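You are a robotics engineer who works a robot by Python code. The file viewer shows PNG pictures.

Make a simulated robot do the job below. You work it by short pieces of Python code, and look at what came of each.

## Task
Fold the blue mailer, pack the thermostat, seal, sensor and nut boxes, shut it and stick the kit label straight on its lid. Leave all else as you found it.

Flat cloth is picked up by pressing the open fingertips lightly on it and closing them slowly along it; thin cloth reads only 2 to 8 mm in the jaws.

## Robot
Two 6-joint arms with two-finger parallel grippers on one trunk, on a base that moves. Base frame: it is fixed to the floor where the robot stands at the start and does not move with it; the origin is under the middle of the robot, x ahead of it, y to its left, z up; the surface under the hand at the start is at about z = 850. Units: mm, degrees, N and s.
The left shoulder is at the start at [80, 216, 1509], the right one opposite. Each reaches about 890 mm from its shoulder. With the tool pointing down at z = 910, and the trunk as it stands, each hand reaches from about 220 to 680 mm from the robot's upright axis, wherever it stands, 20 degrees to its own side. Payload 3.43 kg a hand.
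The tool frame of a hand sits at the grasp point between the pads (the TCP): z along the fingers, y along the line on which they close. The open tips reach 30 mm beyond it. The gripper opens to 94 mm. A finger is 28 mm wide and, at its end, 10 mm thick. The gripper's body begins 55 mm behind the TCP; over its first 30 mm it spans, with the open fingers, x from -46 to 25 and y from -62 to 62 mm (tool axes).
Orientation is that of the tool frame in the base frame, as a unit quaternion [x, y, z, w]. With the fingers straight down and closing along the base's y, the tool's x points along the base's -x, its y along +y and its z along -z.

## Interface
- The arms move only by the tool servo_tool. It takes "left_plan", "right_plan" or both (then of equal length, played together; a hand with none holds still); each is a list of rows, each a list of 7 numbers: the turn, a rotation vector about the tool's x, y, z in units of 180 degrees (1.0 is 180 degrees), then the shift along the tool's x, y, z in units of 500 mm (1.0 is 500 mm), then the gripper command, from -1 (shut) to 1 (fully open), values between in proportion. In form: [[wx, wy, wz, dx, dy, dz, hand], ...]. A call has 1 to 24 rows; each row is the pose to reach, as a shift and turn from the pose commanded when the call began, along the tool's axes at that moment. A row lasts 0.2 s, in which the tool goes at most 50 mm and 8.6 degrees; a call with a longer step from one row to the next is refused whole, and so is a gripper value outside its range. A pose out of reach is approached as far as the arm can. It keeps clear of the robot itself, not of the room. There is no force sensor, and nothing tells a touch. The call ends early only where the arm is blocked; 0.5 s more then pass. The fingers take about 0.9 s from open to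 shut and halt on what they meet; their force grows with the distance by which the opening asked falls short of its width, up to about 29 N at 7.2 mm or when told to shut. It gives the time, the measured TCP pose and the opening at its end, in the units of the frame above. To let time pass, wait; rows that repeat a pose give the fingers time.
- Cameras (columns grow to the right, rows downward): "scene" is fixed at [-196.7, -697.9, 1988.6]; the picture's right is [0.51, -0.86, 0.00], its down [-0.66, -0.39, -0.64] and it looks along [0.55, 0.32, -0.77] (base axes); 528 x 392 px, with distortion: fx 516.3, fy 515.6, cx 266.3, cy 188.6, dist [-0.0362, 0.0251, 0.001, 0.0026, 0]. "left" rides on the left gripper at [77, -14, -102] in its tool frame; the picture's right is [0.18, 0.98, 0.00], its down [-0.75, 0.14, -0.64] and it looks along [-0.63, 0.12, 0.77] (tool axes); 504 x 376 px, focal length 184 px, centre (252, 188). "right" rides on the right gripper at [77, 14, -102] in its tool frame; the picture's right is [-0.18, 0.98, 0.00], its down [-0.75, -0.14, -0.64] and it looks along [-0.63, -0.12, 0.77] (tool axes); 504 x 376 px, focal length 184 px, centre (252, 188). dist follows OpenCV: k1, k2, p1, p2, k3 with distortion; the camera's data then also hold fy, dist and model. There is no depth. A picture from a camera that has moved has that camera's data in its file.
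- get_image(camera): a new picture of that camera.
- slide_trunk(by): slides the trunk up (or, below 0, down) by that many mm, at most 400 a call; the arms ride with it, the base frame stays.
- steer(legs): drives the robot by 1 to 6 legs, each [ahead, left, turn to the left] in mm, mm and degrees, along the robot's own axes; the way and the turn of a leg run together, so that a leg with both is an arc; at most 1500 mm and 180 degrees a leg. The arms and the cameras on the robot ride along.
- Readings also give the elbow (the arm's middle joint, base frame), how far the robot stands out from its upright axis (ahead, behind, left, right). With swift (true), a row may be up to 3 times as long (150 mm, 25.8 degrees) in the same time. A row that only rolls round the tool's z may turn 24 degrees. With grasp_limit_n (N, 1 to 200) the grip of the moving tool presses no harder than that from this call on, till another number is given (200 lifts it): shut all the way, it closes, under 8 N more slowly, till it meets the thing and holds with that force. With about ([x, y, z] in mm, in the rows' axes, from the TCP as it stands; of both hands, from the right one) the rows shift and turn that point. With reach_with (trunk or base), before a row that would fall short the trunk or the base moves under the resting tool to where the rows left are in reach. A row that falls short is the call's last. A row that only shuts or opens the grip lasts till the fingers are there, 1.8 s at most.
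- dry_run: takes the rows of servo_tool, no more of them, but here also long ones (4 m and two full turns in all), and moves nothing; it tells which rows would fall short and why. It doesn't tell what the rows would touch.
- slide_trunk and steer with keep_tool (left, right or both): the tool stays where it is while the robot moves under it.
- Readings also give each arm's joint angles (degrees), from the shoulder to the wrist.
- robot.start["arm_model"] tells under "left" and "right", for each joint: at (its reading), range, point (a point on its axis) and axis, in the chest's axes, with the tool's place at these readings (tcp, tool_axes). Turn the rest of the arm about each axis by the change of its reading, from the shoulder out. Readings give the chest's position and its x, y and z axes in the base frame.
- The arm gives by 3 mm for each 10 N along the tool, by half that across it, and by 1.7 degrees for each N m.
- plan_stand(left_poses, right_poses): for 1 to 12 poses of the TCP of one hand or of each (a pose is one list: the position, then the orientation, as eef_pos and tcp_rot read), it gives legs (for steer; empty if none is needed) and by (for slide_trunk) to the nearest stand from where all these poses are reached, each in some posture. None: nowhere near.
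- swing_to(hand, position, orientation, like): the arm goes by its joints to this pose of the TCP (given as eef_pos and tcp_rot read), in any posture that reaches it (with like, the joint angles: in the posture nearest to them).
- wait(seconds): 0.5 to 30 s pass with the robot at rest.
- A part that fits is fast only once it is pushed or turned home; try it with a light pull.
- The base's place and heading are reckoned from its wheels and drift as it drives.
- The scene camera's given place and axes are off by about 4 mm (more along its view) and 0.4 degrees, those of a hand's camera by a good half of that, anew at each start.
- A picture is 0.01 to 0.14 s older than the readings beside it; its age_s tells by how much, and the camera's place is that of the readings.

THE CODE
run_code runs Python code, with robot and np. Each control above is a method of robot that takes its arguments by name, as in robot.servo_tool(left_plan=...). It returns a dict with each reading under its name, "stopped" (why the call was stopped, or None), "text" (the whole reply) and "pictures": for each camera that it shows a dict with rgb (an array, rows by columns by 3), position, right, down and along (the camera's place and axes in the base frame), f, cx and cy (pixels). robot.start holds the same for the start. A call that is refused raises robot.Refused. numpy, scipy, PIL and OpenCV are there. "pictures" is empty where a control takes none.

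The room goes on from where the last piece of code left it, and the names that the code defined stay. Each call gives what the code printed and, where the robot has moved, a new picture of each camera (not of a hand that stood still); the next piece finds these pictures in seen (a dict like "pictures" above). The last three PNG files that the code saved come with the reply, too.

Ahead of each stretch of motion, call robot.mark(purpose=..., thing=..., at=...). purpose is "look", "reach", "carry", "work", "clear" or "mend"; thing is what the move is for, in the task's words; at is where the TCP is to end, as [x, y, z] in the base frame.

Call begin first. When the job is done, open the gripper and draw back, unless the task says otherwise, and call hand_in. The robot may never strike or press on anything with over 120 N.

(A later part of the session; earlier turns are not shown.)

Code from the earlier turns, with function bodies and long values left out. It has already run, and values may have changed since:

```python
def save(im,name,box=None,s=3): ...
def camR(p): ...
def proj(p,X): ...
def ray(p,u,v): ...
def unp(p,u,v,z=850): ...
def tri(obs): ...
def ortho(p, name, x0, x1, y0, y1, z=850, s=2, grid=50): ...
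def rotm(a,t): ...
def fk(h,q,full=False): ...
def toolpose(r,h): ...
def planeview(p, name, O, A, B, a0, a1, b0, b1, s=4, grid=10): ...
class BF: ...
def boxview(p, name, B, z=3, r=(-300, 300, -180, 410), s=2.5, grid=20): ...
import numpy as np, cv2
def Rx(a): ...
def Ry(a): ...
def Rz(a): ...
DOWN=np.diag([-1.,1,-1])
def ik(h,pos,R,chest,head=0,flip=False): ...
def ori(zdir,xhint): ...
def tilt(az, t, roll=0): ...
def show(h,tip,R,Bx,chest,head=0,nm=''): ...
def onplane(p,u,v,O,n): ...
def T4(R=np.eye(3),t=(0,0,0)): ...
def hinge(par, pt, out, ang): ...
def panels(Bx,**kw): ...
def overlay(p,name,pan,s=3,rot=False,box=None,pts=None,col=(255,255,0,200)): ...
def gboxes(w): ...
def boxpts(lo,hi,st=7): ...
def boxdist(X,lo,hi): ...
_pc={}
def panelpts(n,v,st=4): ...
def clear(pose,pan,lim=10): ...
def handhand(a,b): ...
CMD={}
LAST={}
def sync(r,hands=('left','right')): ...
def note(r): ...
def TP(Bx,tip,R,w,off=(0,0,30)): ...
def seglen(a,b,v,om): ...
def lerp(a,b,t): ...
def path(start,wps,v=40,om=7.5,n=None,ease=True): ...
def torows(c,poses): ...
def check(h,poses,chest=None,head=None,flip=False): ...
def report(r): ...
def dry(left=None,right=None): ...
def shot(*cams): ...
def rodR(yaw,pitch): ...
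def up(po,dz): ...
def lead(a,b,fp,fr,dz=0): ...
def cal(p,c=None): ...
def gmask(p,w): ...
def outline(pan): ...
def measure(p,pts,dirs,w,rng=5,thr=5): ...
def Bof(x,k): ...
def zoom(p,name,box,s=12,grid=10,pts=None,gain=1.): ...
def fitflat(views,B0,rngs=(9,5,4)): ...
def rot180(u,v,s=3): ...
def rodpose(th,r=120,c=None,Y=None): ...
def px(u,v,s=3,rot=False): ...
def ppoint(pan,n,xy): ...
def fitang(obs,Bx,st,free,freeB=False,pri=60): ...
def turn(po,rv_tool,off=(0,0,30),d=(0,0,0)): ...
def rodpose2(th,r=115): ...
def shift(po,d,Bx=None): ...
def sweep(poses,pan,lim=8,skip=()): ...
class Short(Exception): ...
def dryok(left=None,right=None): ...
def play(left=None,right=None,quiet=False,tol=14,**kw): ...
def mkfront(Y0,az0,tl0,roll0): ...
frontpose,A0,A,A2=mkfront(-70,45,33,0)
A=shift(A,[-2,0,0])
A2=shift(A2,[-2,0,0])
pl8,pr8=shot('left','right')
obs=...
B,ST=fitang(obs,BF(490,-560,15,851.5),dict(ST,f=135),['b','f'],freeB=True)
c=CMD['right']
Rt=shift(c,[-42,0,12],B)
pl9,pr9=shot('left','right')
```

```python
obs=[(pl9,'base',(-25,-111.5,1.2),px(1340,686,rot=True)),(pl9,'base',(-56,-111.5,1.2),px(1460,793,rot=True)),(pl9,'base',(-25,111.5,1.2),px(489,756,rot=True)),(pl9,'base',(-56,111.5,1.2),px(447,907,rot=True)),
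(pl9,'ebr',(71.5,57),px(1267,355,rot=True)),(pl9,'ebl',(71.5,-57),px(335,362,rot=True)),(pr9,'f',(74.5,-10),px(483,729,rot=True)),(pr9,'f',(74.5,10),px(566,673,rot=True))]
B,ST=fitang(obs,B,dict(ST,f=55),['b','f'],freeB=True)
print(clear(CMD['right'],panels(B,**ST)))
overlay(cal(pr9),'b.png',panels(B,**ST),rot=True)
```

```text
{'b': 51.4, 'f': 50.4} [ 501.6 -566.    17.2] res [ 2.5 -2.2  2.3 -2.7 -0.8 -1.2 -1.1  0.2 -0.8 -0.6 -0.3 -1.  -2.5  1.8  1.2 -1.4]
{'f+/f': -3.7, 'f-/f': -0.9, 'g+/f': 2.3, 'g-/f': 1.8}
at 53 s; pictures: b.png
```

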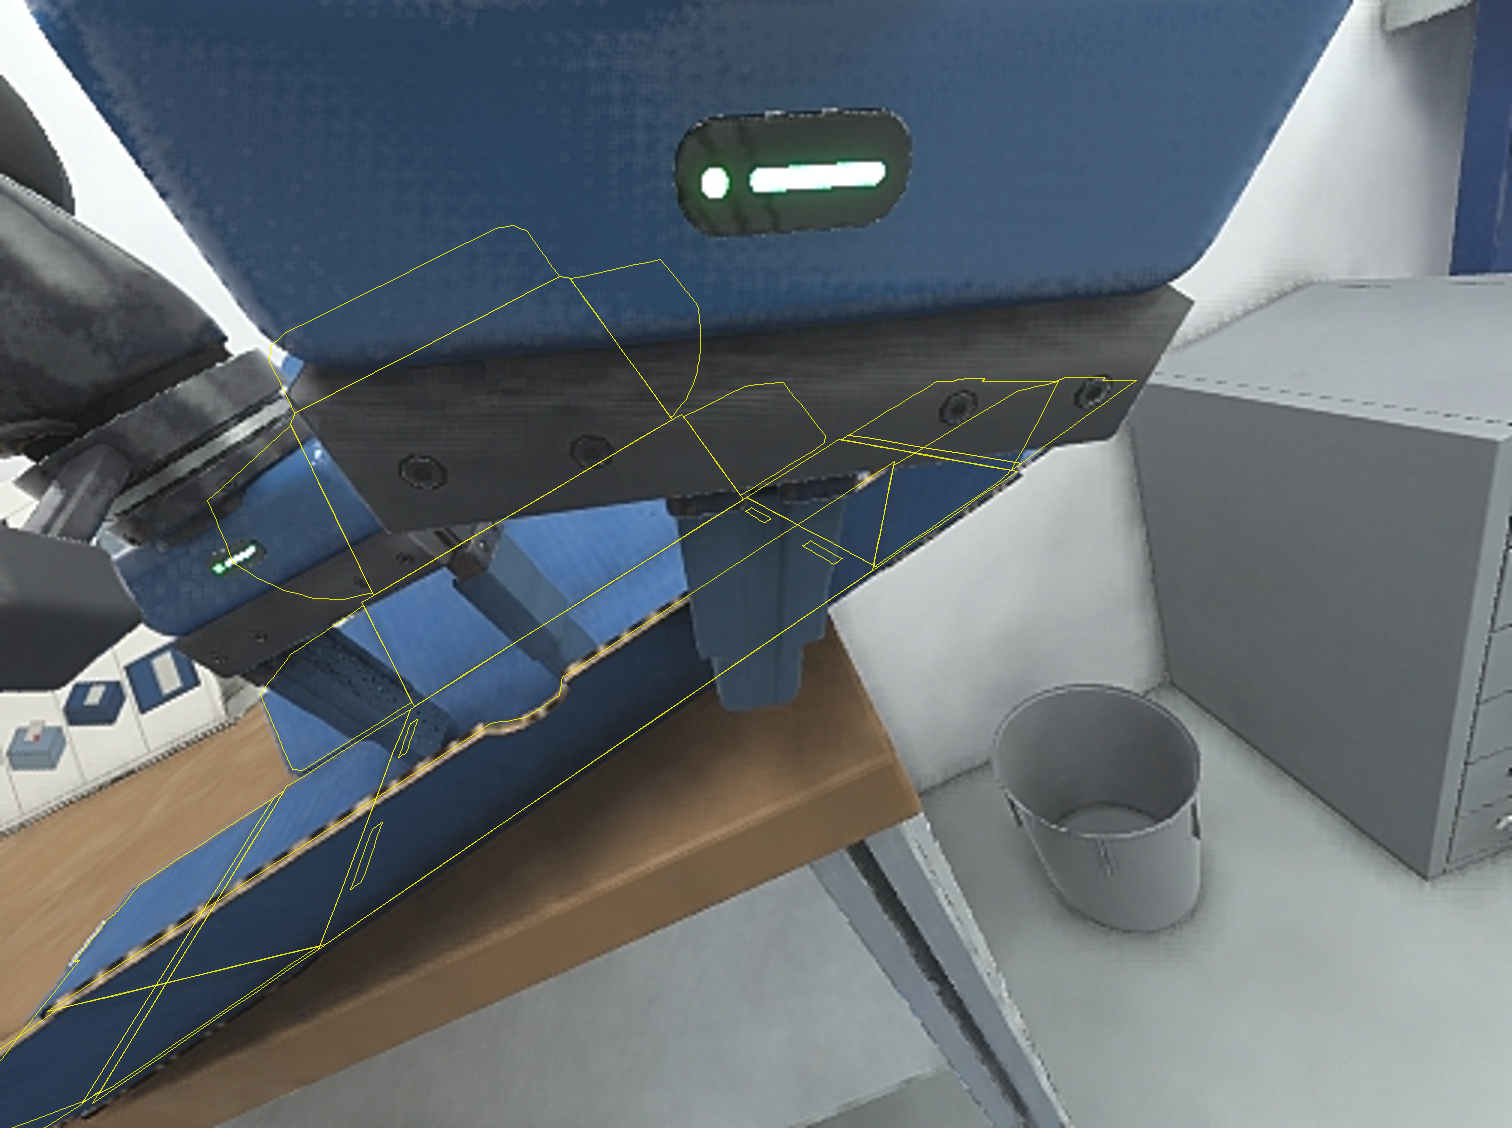

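```python
B=BF(500.5,-566,17.2,852); ST=dict(b=49,lid=-2,f=48)
def frontpose(th,r=58,Y=-66):
    t=np.radians(th); c=np.interp(th,[45,90,135,170],[20,14,10,7]); tl=np.interp(th,[45,165],[36,40]); az=np.interp(th,[45,165],[32,55]); ro=np.interp(th,[45,120],[-12,0])
    return TP(B,[-77-r*np.cos(t)-c*np.sin(t),Y,1.2+r*np.sin(t)-c*np.cos(t)],tilt(az,tl,ro),0)
Lp=TP(B,[30,24,-5.5],tilt(0,8),94); Lh=shift(Lp,[0,0,17])
for th in(50,70,90,120,145,170):
    po=frontpose(th); pn=panels(B,**dict(ST,f=th)); print(th,clear(po,pn,8),{a:b for a,b in clear(shift(Lp,[0,0,10]),pn,10).items() if 'base' not in a},handhand(po,shift(Lp,[0,0,10])))
lp=path(CMD['left'],[shift(CMD['left'],[3,0,11]),Lh,Lp],v=16,om=5); print(len(lp)); rp=path(CMD['right'],[frontpose(t) for t in range(55,171,5)],v=14)
check('left',lp); check('right',rp); print(dryok(left=lp)[1],dryok(right=rp)[1])
```

```text
50 {'f+/f': -0.7, 'f-/f': 2.1, 'g+/f': 4.1, 'g-/f': 4.0} {} (49.8, 'body/cam')
70 {'f+/f': 0.3, 'f-/f': 2.2} {} (42.6, 'body/cam')
90 {'f+/f': 0.4, 'f-/f': 0.2} {} (39.8, 'body/cam')
120 {'f+/f': 2.6, 'f-/f': 0.2} {} (32.1, 'body/body2')
145 {'f+/f': 5.2, 'f-/f': 0.8} {} (19.7, 'body/body2')
170 {'f-/base': 5.5, 'f+/f': 3.0, 'f-/f': -0.9} {} (22.2, 'body/body2')
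7
left 7 rows; d max 579 min margin 29.1 q min [-31.   3.  77.  -6. -86.  31.] max [-31.  11.  90.  -5. -83.  49.] step 4.0
right 12 rows; d max 534 min margin 32.4 q min [ -0. -28.  90.  27. -79. -27.] max [  6.  -4. 115.  40. -63. -10.] step 10.0
every row is in reach every row is in reach
at 53 s; pictures: scene
```

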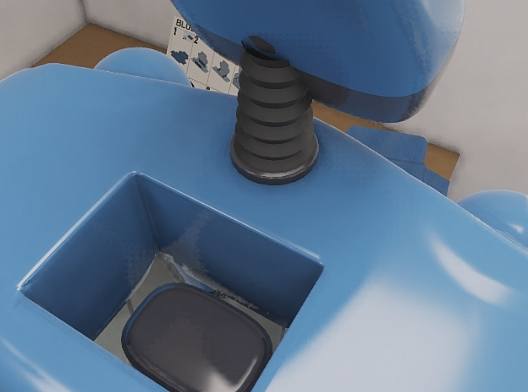

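```python
c=CMD['left']; w1=shift(c,[3,0,11]); w1=(w1[0],w1[1],94.)
robot.mark(purpose='mend',thing='blue mailer front wall',at=[float(v) for v in Lp[0]])
r=play(left=path(c,[w1,Lh,Lp],v=16,om=5))
robot.mark(purpose='work',thing='blue mailer front wall',at=[float(v) for v in frontpose(170)[0]])
r=play(right=path(CMD['right'],[frontpose(t) for t in range(55,131,5)],v=14))
pl9,pr9=shot('left','right')
overlay(cal(pl9),'a.png',panels(B,**dict(ST,f=130)),rot=True); overlay(cal(pr9),'b.png',panels(B,**dict(ST,f=130)),rot=True)
```

```text
left tcp [ 518.2 -536.6  884.7] err [ 0.1 -1.2  8.5] rot err [ 0.1 -0.1  0.2] w 93.8 q [-31.  12.  78.  -6. -84.  49.]
right tcp [ 382.5 -663.4  910.6] err [-2.9  1.2  0. ] rot err [-0.2  0.1 -0.1] w 0.1 q [ -6. -29. 115.  21. -60.   0.]
t 54.5 chest [46.9, -542.4, 1474.7] stopped None
left tcp [ 518.6 -536.7  884.7] err [ 0.5 -1.3  8.5] rot err [0.1 0.  0.2] w 93.8 q [-31.  12.  78.  -6. -84.  49.]
right tcp [ 463.9 -659.   928. ] err [-2.7  1.3  0.3] rot err [-0.2  0.1  0.2] w 0.1 q [  4. -12. 104.  36. -79. -24.]
t 56.8 chest [47.5, -540.9, 1474.9] stopped None
at 57 s; pictures: scene, right, left, a.png, b.png
```

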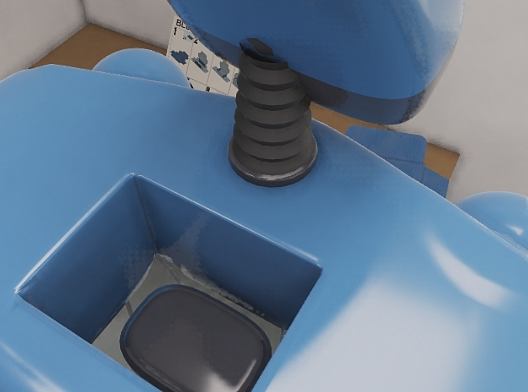

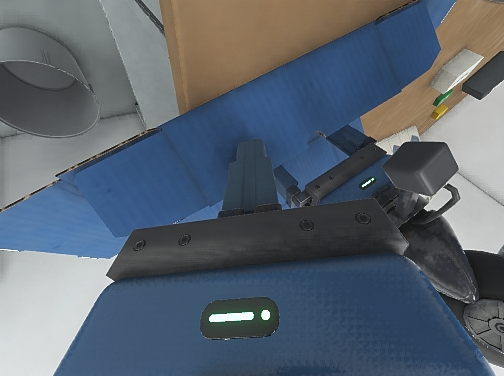

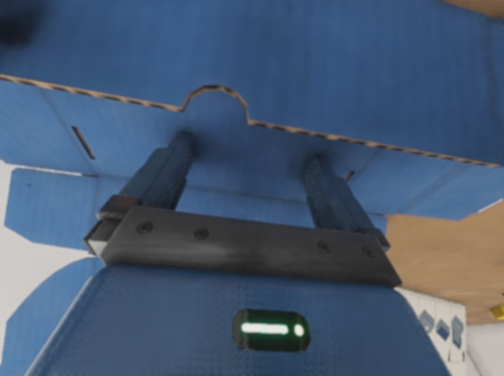

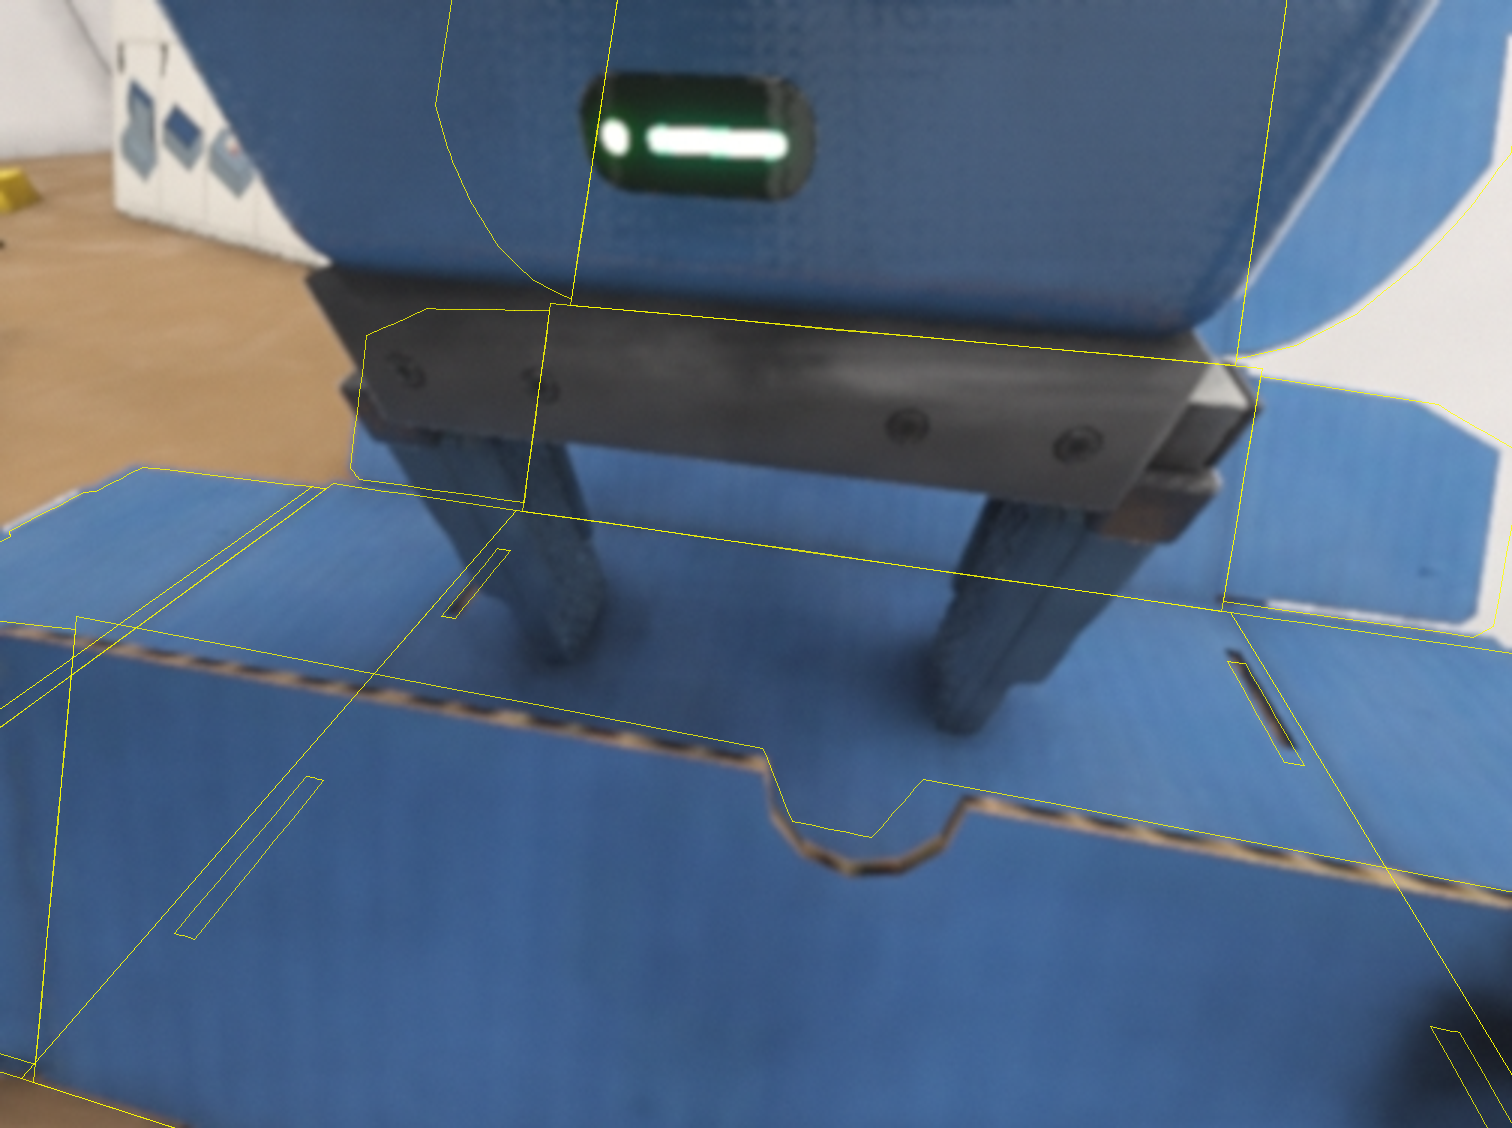

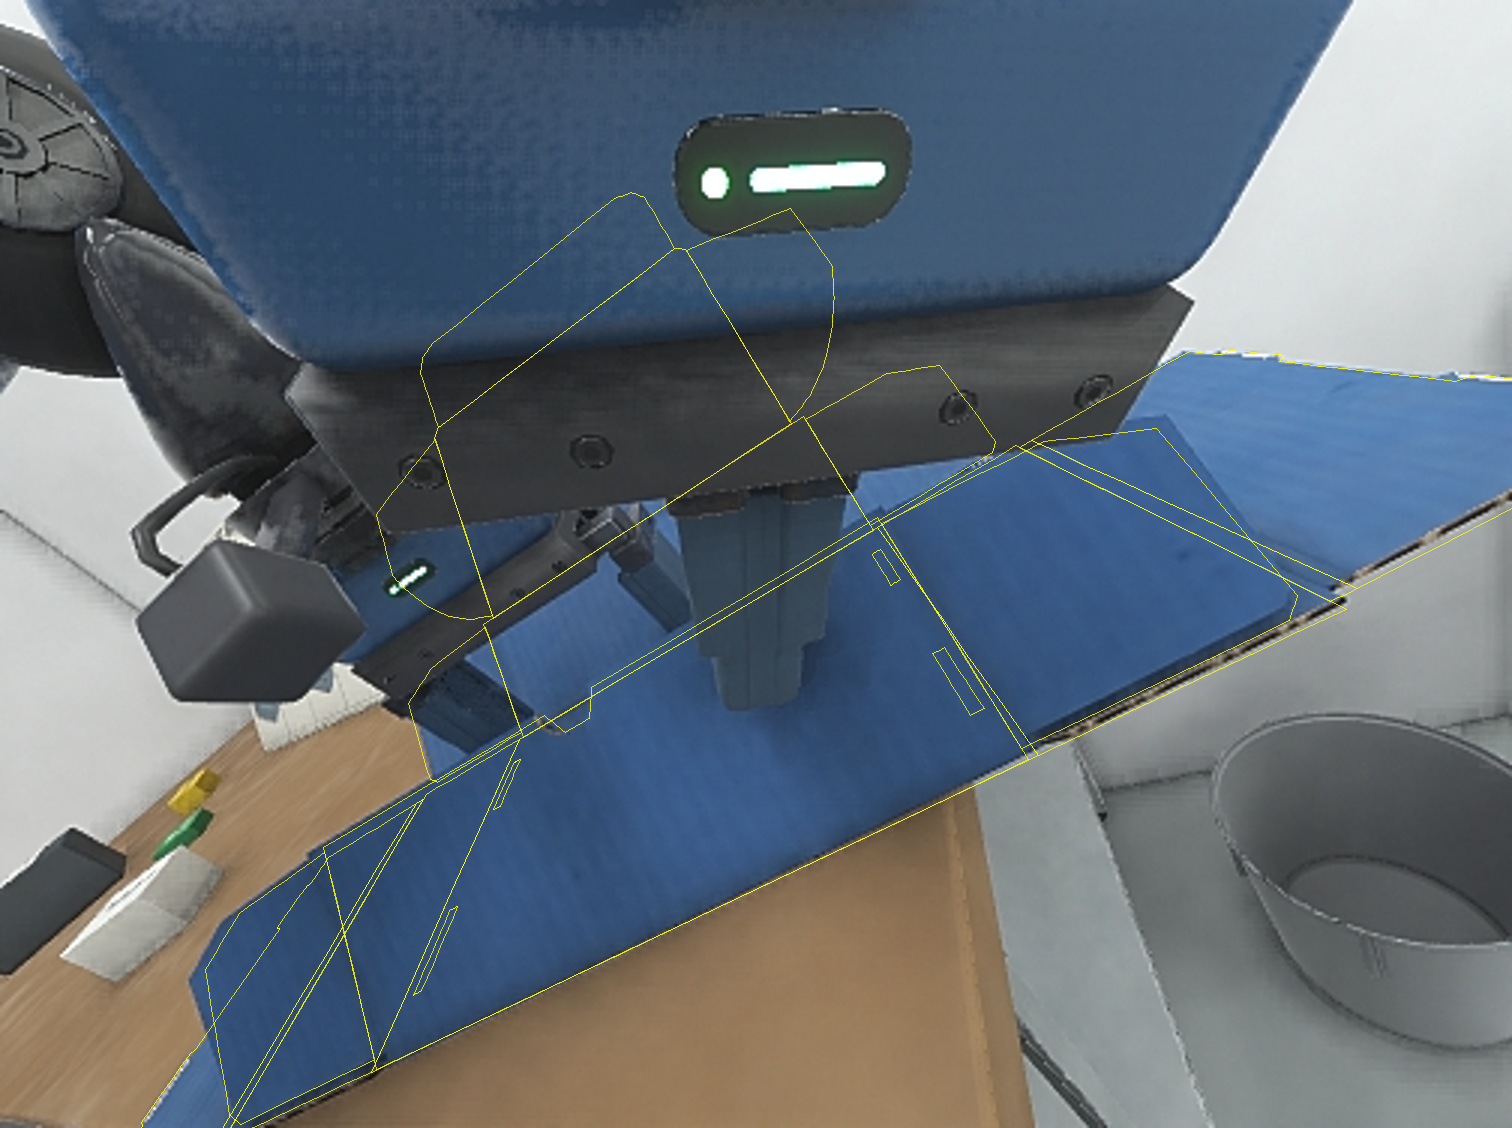

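```python
rp=path(CMD['right'],[shift(frontpose(t),[2,0,0],B) for t in range(135,171,5)],v=12)
r=play(right=rp+[rp[-1]]*8)
pl9,pr9=shot('left','right')
overlay(cal(pl9),'a.png',panels(B,**dict(ST,f=168)),rot=True); overlay(cal(pr9),'b.png',panels(B,**dict(ST,f=168)),rot=True)
```

```text
left tcp [ 518.5 -536.6  884.8] err [ 0.4 -1.2  8.6] rot err [ 0.1 -0.5  0.2] w 93.9 q [-31.  12.  78.  -6. -84.  49.]
right tcp [ 492.3 -654.7  900. ] err [-3.6 -1.6  6.9] rot err [-0.3  0.   0.2] w 0.1 q [  4.  -4.  91.  39. -79. -26.]
t 59.6 chest [45.5, -541.9, 1475.3] stopped None
at 60 s; pictures: scene, right, a.png, b.png
```

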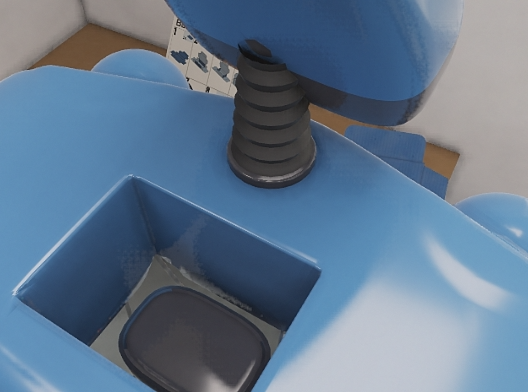

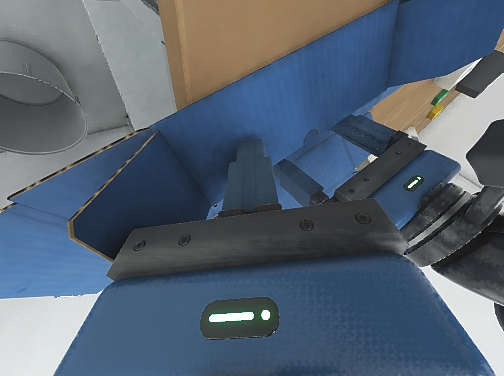

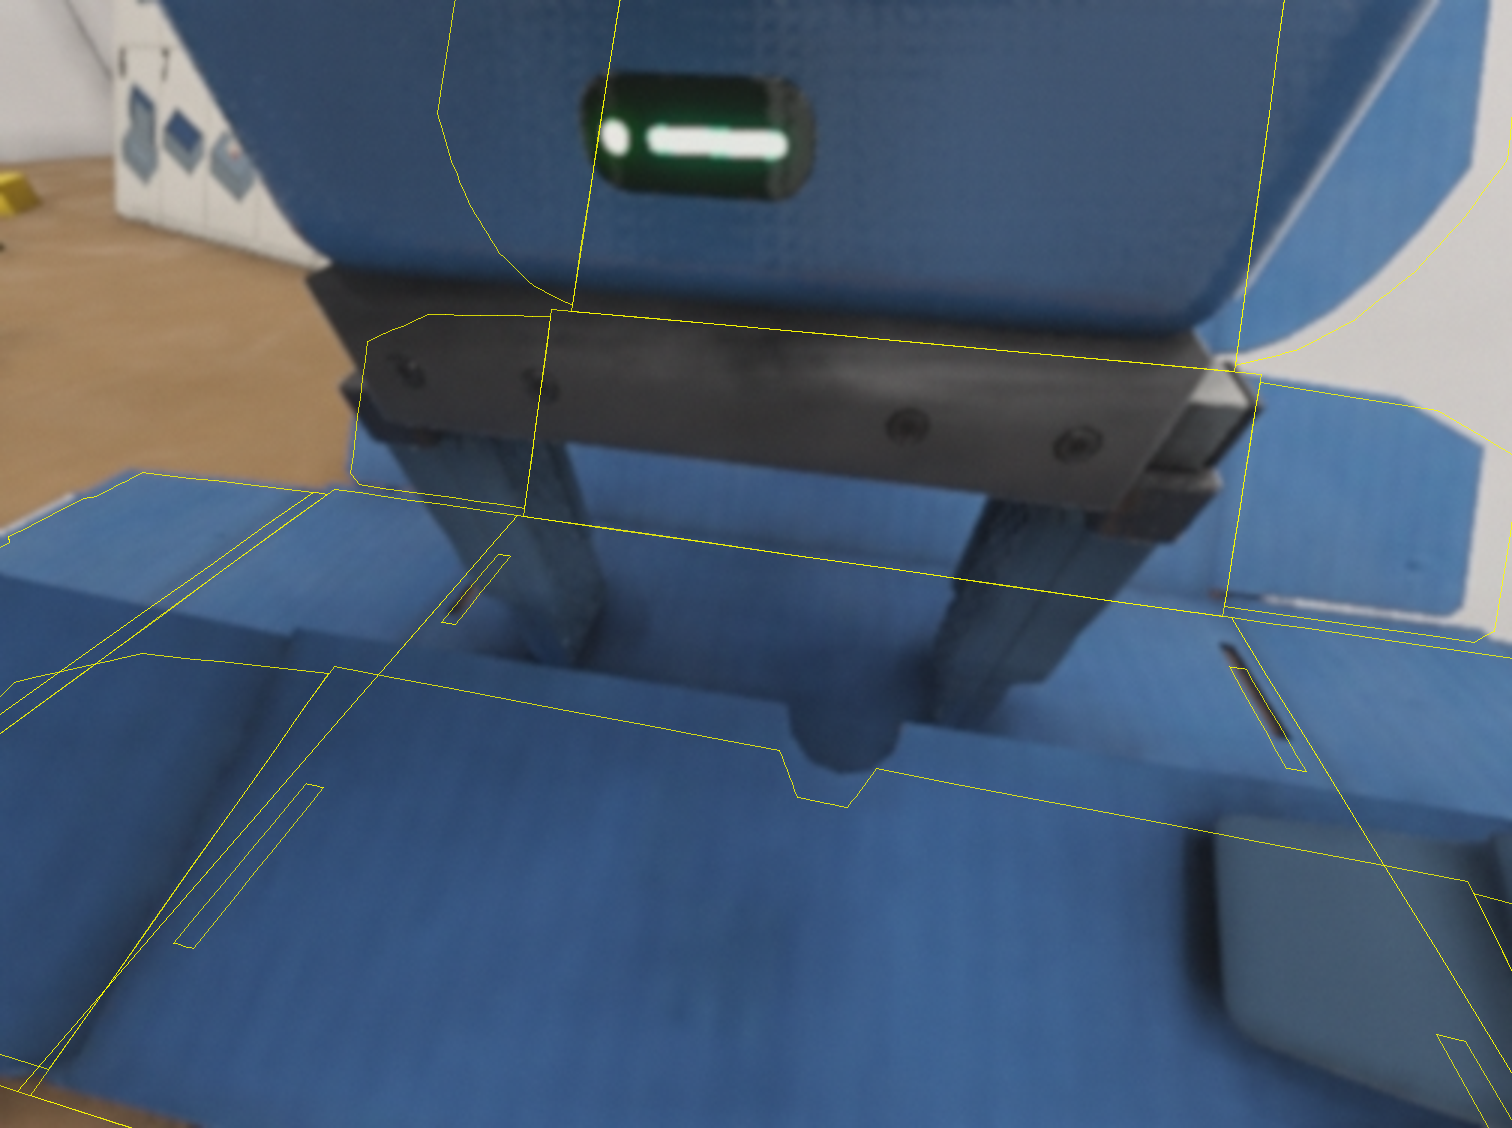

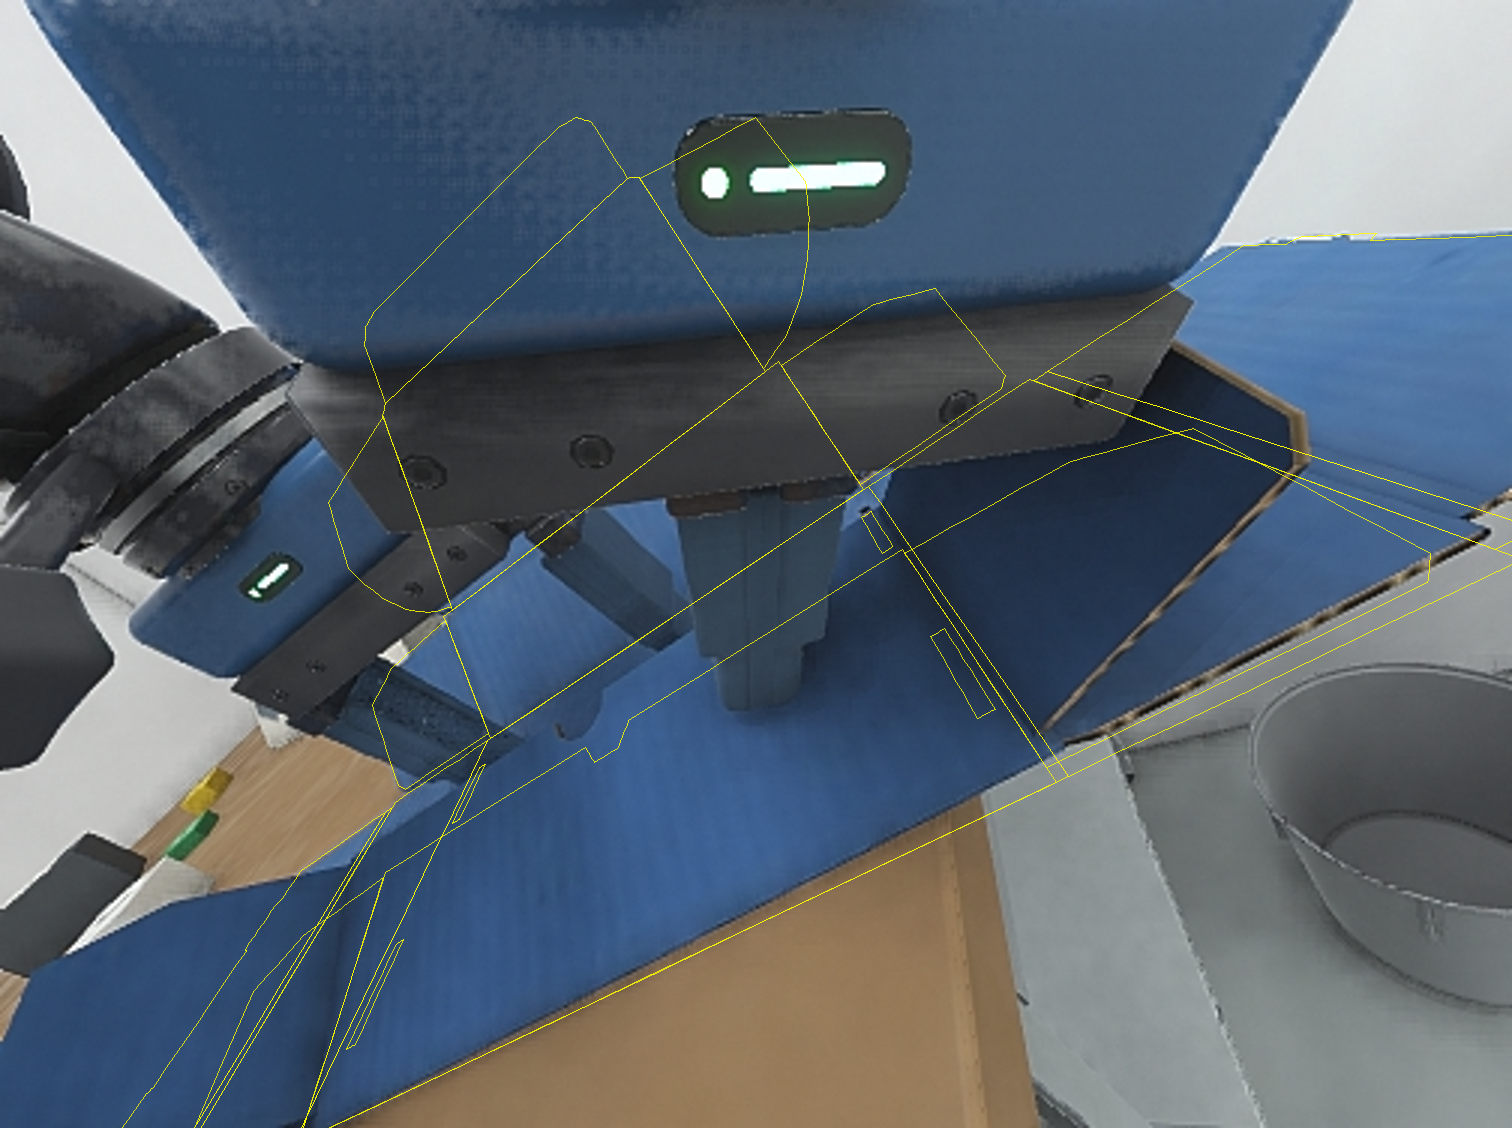

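```python
robot.mark(purpose='clear',thing='blue mailer front wall',at=[float(v) for v in frontpose(55)[0]])
r=play(right=path(CMD['right'],[shift(frontpose(t),[3,0,0],B) for t in range(160,54,-5)],v=20))
pl10,pr10=shot('left','right')
overlay(cal(pl10),'a.png',panels(B,**dict(ST,f=80)),rot=True); overlay(cal(pr10),'b.png',panels(B,**dict(ST,f=80)),rot=True)
```

```text
left tcp [ 519.3 -536.5  884.9] err [ 1.2 -1.1  8.7] rot err [0.1 0.  0.2] w 93.9 q [-31.  12.  78.  -6. -84.  49.]
right tcp [ 390.7 -678.6  912.6] err [-1.1  0.5 -1.6] rot err [-0.4 -0.2  0.2] w 0.1 q [  5. -26. 113.  32. -68. -19.]
t 62.2 chest [47.6, -542.1, 1475.4] stopped None
at 62 s; pictures: scene, right, a.png, b.png
```

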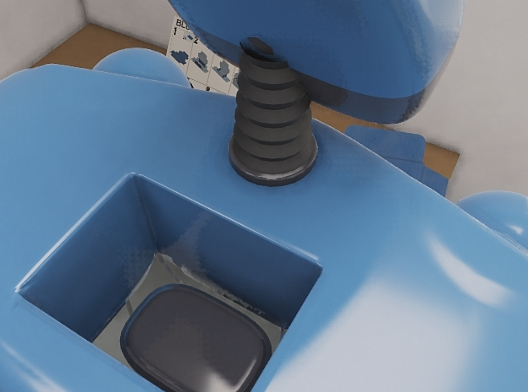

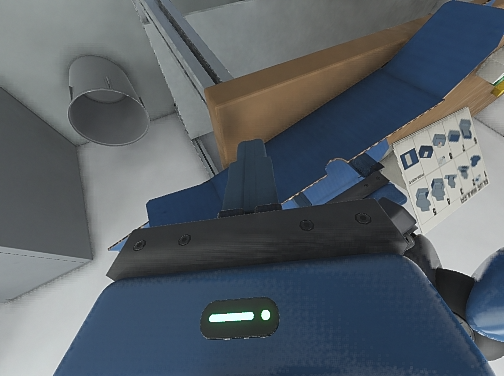

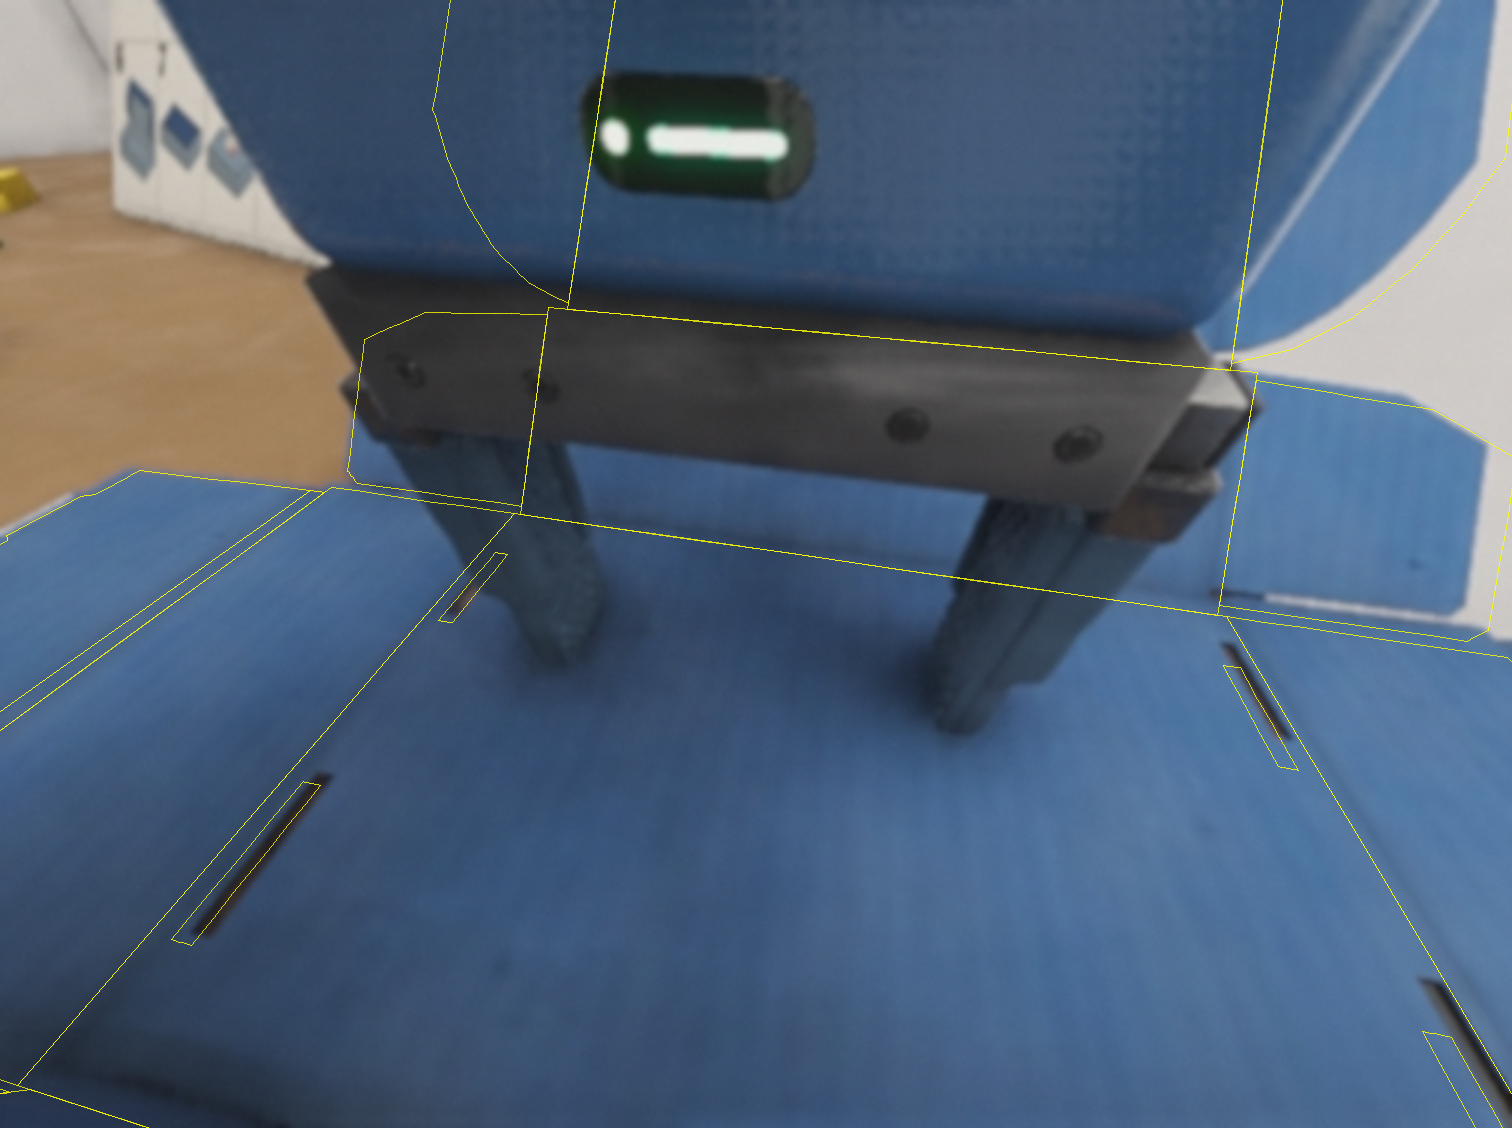

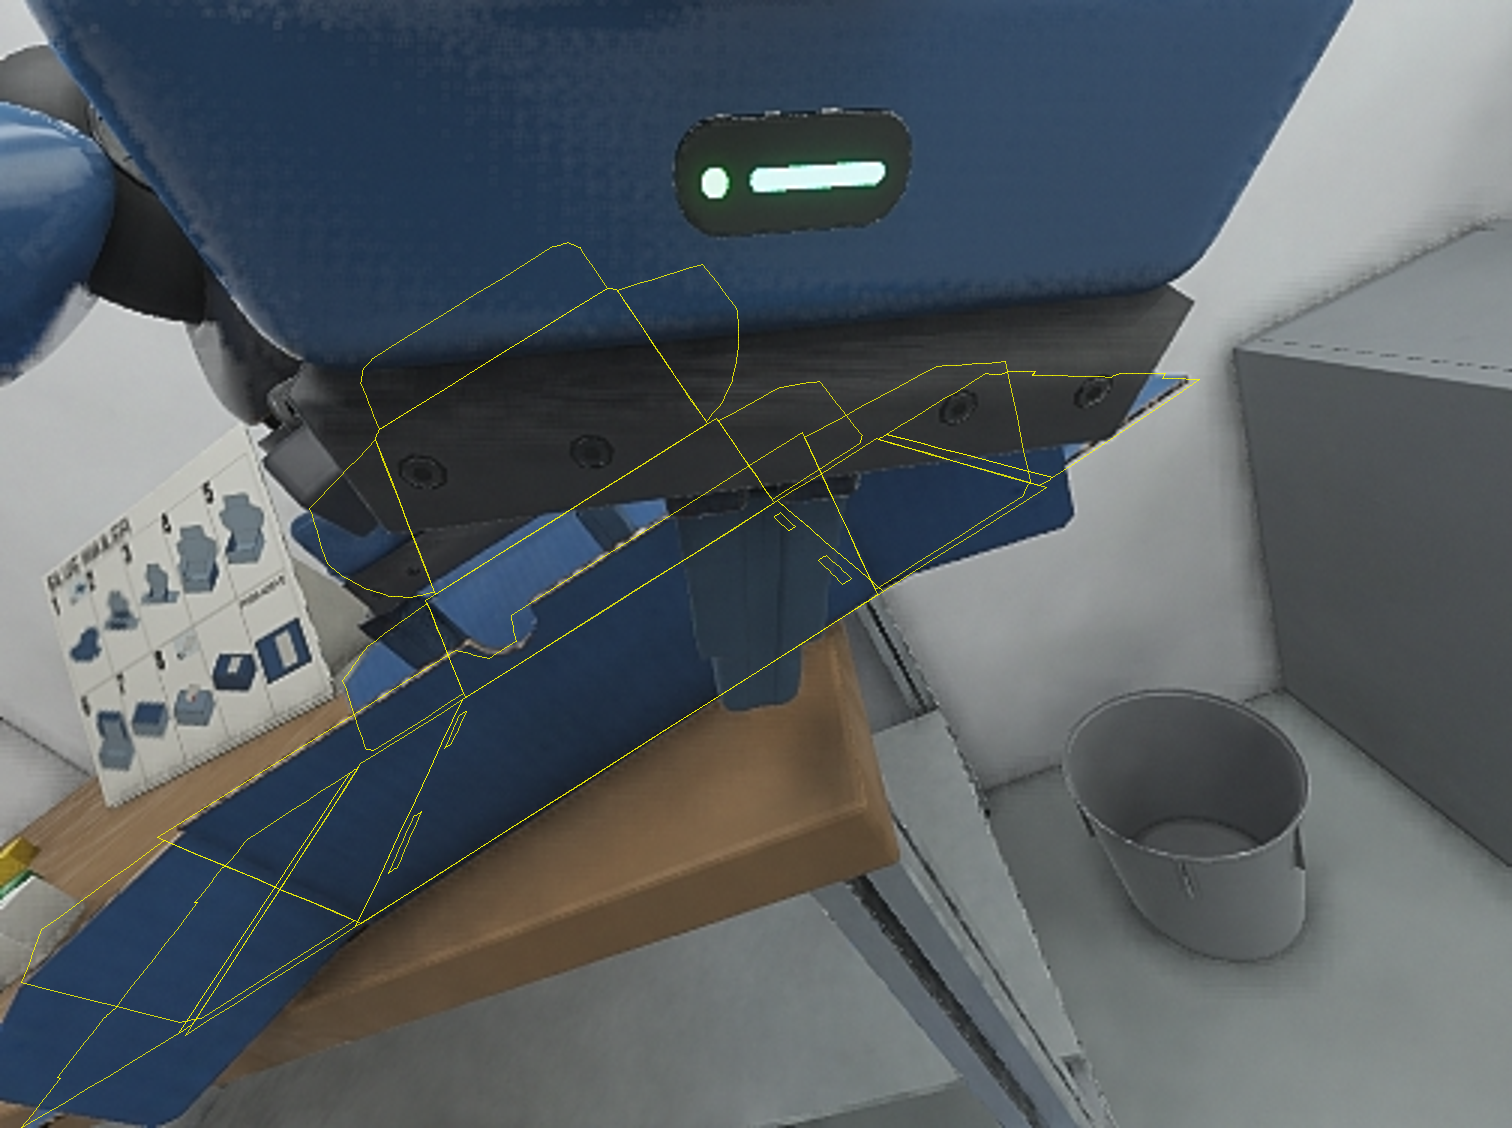

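```python
obs=[(pl10,'base',(56,-111.5,1.2),px(1229,644,rot=True)),(pl10,'base',(25,-111.5,1.2),px(1288,739,rot=True)),(pl10,'base',(-25,111.5,1.2),px(324,775,rot=True)),(pl10,'base',(-56,111.5,1.2),px(201,936,rot=True)),(pl10,'base',(-25,-111.5,1.2),px(1430,980,rot=True)),
(pl10,'ebr',(71.5,57),px(1484,447,rot=True)),(pr10,'f',(74.5,-10),px(457,648,rot=True)),(pr10,'f',(74.5,10),px(533,606,rot=True)),(pr10,'f',(74.5,-116),px(178,832,rot=True)),(pr10,'efl',(69.5,4.5),px(182,1122,rot=True)),(pr10,'efr',(69.5,-4.5),px(1073,522,rot=True))]
B,ST=fitang(obs,B,dict(ST,f=80,efl=-30,efr=-30),['b','f','efl','efr'],freeB=True)
pan=panels(B,**ST); print('ear tips',B.b(ppoint(pan,'efl',(69,4))).round(1),B.b(ppoint(pan,'efr',(69,-4))).round(1),ppoint(pan,'efl',(69,4)).round())
obs=[(pl9,'f',(74.5,-10),px(788,703,rot=True)),(pl9,'f',(74.5,10),px(902,720,rot=True)),(pl9,'f',(74.5,-116),px(295,628,rot=True)),(pr9,'efr',(71.5,-7),px(1298,413,rot=True)),(pr9,'efr',(67,-3),px(1302,466,rot=True)),(pr9,'efl',(71.5,57),px(35,970,rot=True))]
fitang(obs,B,dict(ST,f=155,efl=-30,efr=-50),['f','efl','efr'])
overlay(cal(pr10),'b.png',pan,rot=True)
```

```text
{'b': 47.2, 'f': 77.4, 'efl': -30.2, 'efr': -27.6} [ 505.7 -567.    18.7] res [ 0.9 -0.1  1.3 -0.2 -1.3 -0.4 -1.2  0.7 -0.7 -1.5  0.1  0.8 -4.8  2.1  2.1 -0.1  2.8 -0.8  1.6 -0.   1.1 -0.6]
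ear tips [-111.7  175.7   -2.5] [-109.1 -177.1   -1.9] [ 344. -436.  850.]
{'f': 154.6, 'efl': -56.0, 'efr': -57.0} [ 505.7 -567.    18.7] res [-3.3 -3.4 -1.3 -3.4  0.4 -1.9  0.2  2.   0.6  1.3  1.9 -3. ]
at 62 s; pictures: b.png
```

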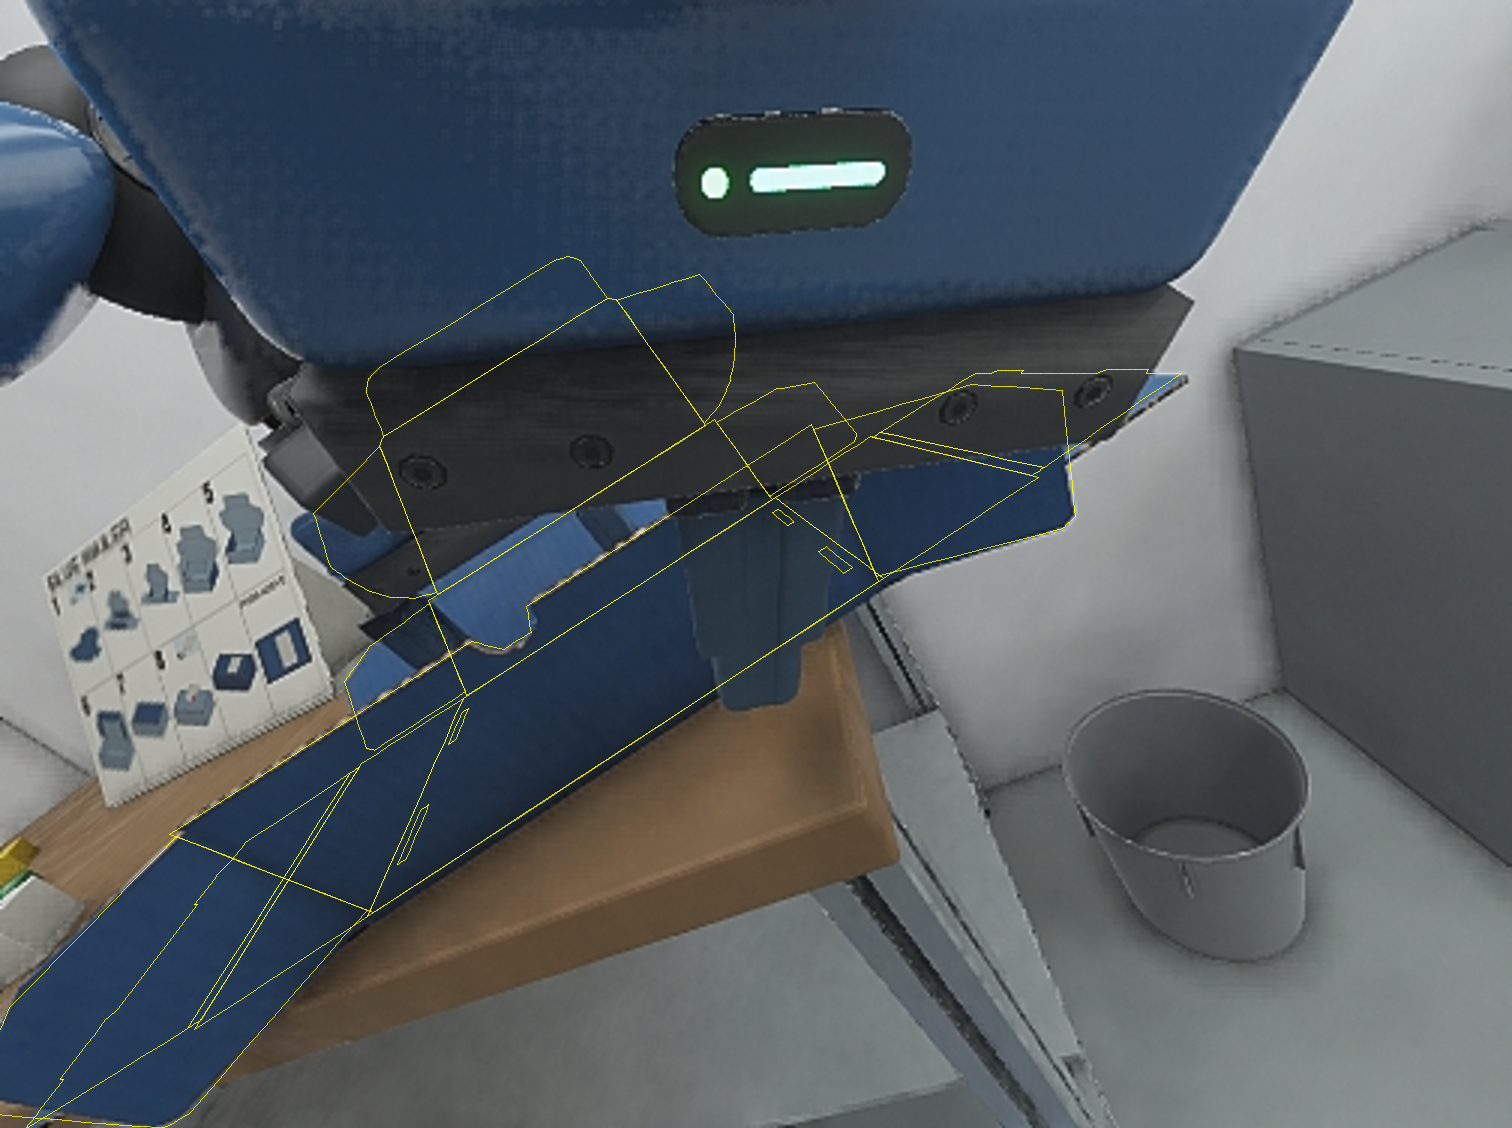

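```python
def pdist(pose,pan,n,parts=None):
    pos,R,w=pose; X=(panelpts(n,pan[n])-pos)@R; best=(1e9,None,None)
    for g,(lo,hi) in gboxes(w).items():
        if parts and g not in parts: continue
        d=boxdist(X,lo,hi); i=d.argmin()
        if d[i]-1.4<best[0]: best=(d[i]-1.4,g,_pc[n][i,:2])
    return best
def simpush(poses,Bx,st,key,n=None,back=6,show=True,lim=6,other=None,skip=()):
    n=n or key; st=dict(st); a=st.get(key,0); a0=a; out=[]
    for i,po in enumerate(poses):
        a_=max(a0,a)
        for k in range(100):
            st[key]=a_; d=pdist(po,panels(Bx,**st),n)
            if d[0]>=-.3: break
            a_+=1.5
        a=a_; pan=panels(Bx,**st)
        if show:
            print(i,round(a),'gap %.1f'%d[0],d[1],d[2].round(),{k:v for k,v in clear(po,pan,lim).items() if not k.endswith('/'+n) and not any(s in k for s in skip)},handhand(po,other) if other else '')
        out.append(a)
    return out
def Rb(side,fwd,roll=0):
    # fingers lean sideways (toward +Y) by side and forward (toward +X) by fwd
    return Ry(-fwd)@Rx(side)@Rz(roll)@DOWN
def padpose(Bx,pt,R,w,s): return TP(Bx,pt,R,w,off=(0,s*w/2,30))
print(Rb(30,0)[:,2],Rb(0,30)[:,2])
Bn=BF(487,-548,18.7,852); STn=dict(ST,b=48)
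def wallpt(b,r,n,Y): 
    t=np.radians(b); return np.array([77+r*np.cos(t)-n*np.sin(t),Y,1.2+r*np.sin(t)+n*np.cos(t)])
keys=[(30,-32,-205,52,-10,58),(30,-28,-172,52,-12,58),(28,-5,-166,48,-14,58),(26,16,-156,40,-16,52),(22,32,-140,26,-18,42),(18,40,-126,10,-20,30),(16,42,-119.5,0,-20,20)]
Rk=[padpose(Bn,wallpt(48,r_,n_,Y),Rb(sd,fw),w,-1) for r_,n_,Y,sd,fw,w in keys]
Lsim=TP(Bn,[25,32,3],tilt(0,8),94)
rp=[Rk[0]]+path(Rk[0],Rk[1:],v=12,om=5); simpush(rp,Bn,STn,'ebr',other=Lsim); check('right',rp);
```

```text
[ 0.         0.5       -0.8660254] [ 0.5        0.        -0.8660254]
0 12 gap 0.3 f+ [50. 68.] {} (149.6, 'f+/body')
1 15 gap 0.4 f+ [44. 69.] {} (143.6, 'f+/body')
2 21 gap -0.1 f+ [33. 70.] {} (132.9, 'f+/body')
3 34 gap 0.1 f+ [21. 71.] {'g+/dr': 3.0} (122.5, 'f+/body')
4 58 gap -0.3 f+ [20. 67.] {'f+/dr': 1.1, 'g+/dr': 2.9, 'body/dr': 4.5} (112.8, 'f+/body')
5 81 gap -0.0 f+ [28. 67.] {'f+/dr': 3.3} (103.6, 'f+/body')
6 94 gap -0.0 f+ [19. 71.] {} (94.4, 'f+/body')
7 108 gap -0.1 f+ [20. 71.] {} (85.8, 'f+/body')
8 117 gap -0.1 f+ [24. 63.] {} (79.3, 'f+/body')
9 126 gap 0.3 f+ [32. 55.] {} (74.1, 'f+/body')
10 129 gap -0.0 f+ [36. 51.] {} (70.0, 'f+/body')
11 132 gap 0.3 f+ [36. 43.] {} (64.2, 'body/body2')
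12 134 gap -0.3 f+ [40. 39.] {} (52.1, 'body/body2')
13 135 gap -0.2 f+ [40. 31.] {} (40.2, 'body/body2')
14 136 gap 0.4 f+ [40. 27.] {} (29.6, 'body/body2')
15 136 gap 1.0 f+ [40. 23.] {} (19.7, 'body2/body2')
16 136 gap 1.8 f+ [40. 23.] {} (14.5, 'body2/body2')
right 17 rows; d max 776 min margin 10.5 q min [ -16.   35.   12.   -1. -101.  -32.] max [  9.  50.  47.  42. -89.  -3.] step 17.0
at 62 s; pictures: none, as the robot has not moved
```

```python
def ontable(X): 
    return (X[:,0]>375-(X[:,1]+560)*0.0323)&(X[:,1]>-676.5+(X[:,0]-380)*0.0323)
def tableclear(po):
    pos,R,w=po; X=np.vstack([boxpts(lo,hi,14) for lo,hi in gboxes(w).values()])@R.T+pos; m=ontable(X+[4,4,0])
    return round(float(X[m,2].min()-851),1) if m.any() else 999
def simpush(poses,Bx,st,key,parts,n=None,lim=5,other=None,skip=(),every=1):
    n=n or key; st=dict(st); a=st.get(key,0)
    for i,po in enumerate(poses):
        for k in range(40):
            st[key]=a; d=pdist(po,panels(Bx,**st),n,parts)
            if d[0]>=-.3: break
            a+=1.5
        pan=panels(Bx,**st)
        if i%every==0 or i==len(poses)-1:
            print(i,round(a),'gap %.1f'%d[0],d[1],d[2].round(),{k:v for k,v in clear(po,pan,lim).items() if not(k.endswith('/'+n) and k.split('/')[0] in parts) and not any(s in k for s in skip)},handhand(po,other) if other else '','tbl',tableclear(po))
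    return a
def fpt(f,r,n,Y):
    t=np.radians(f); return np.array([-77-r*np.cos(t)+n*np.sin(t),Y,1.2+r*np.sin(t)+n*np.cos(t)])
F=78
keys=[(36,-52,-166,10,70),(34,-10,-168,10,70),(32,18,-166,10,70),(30,36,-156,10,70),(28,44,-138,10,70),(28,45,-114,12,68),(28,38,-94,12,58),(28,27,-80,12,42),(28,21,-78,10,24)]
Rk=[padpose(B,fpt(F,r_,n_,Y),Rb(sd,12,90),w,-1) for r_,n_,Y,sd,w in keys]
Lm=(toolpose(LAST,'left')+(94.,))
c=CMD['right']; mid=lerp(c,Rk[0],.5); mid=(mid[0]+B.R@[-8,0,4],mid[1],50.)
rp0=path(c,[mid,Rk[0]],v=30,om=8.2); print(len(rp0),sweep(rp0,panels(B,**ST),12),min(tableclear(p) for p in rp0),min(handhand(p,Lm) for p in rp0))
rp1=path(Rk[0],Rk[1:],v=14); simpush(rp1,B,ST,'efr',('f-','g-'),other=Lm); check('right',rp0+rp1); print(dryok(right=rp0+rp1)[1])
```

```text
14 {'g-/efr': (3.1, 13), 'f-/efr': (7.0, 13)} 31.6 (48.2, 'body/cam')
0 -25 gap -0.2 g- [ 66. -60.] {} (128.0, 'body/cam') tbl 999
1 -11 gap 0.1 g- [ 70. -58.] {} (123.2, 'body/body2') tbl 999
2 1 gap 0.5 g- [ 44. -69.] {} (116.0, 'body/body2') tbl 999
3 17 gap -0.2 g- [ 44. -64.] {} (109.4, 'body/body2') tbl 999
4 34 gap 0.4 g- [ 48. -60.] {} (103.4, 'body/body2') tbl 999
5 46 gap -0.0 g- [ 55. -66.] {} (96.9, 'body/body2') tbl 999
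6 61 gap 0.6 f- [ 52. -32.] {} (88.5, 'body/body2') tbl 999
7 74 gap 0.5 f- [ 52. -32.] {} (76.6, 'body/body2') tbl 999
8 88 gap -0.3 f- [ 52. -32.] {} (64.2, 'body/body2') tbl 134.4
9 106 gap 0.7 f- [ 48. -32.] {} (51.9, 'body/body2') tbl 43.7
10 122 gap 0.4 f- [ 48. -32.] {} (38.8, 'body/body2') tbl 41.1
11 139 gap 0.7 f- [ 52. -32.] {} (25.3, 'body/body2') tbl 26.4
12 154 gap -0.2 f- [ 56. -32.] {} (13.0, 'body/body2') tbl 25.1
13 160 gap 1.0 f- [ 56. -32.] {'f+/f': 1.2, 'g+/f': 1.0} (9.1, 'body/body2') tbl 26.9
right 28 rows; d max 486 min margin 24.9 q min [  -7.  -26.  102.   12.  -90. -127.] max [ 18.  -6. 113.  32. -70. -24.] step 9.0
every row is in reach
at 62 s; pictures: scene
```

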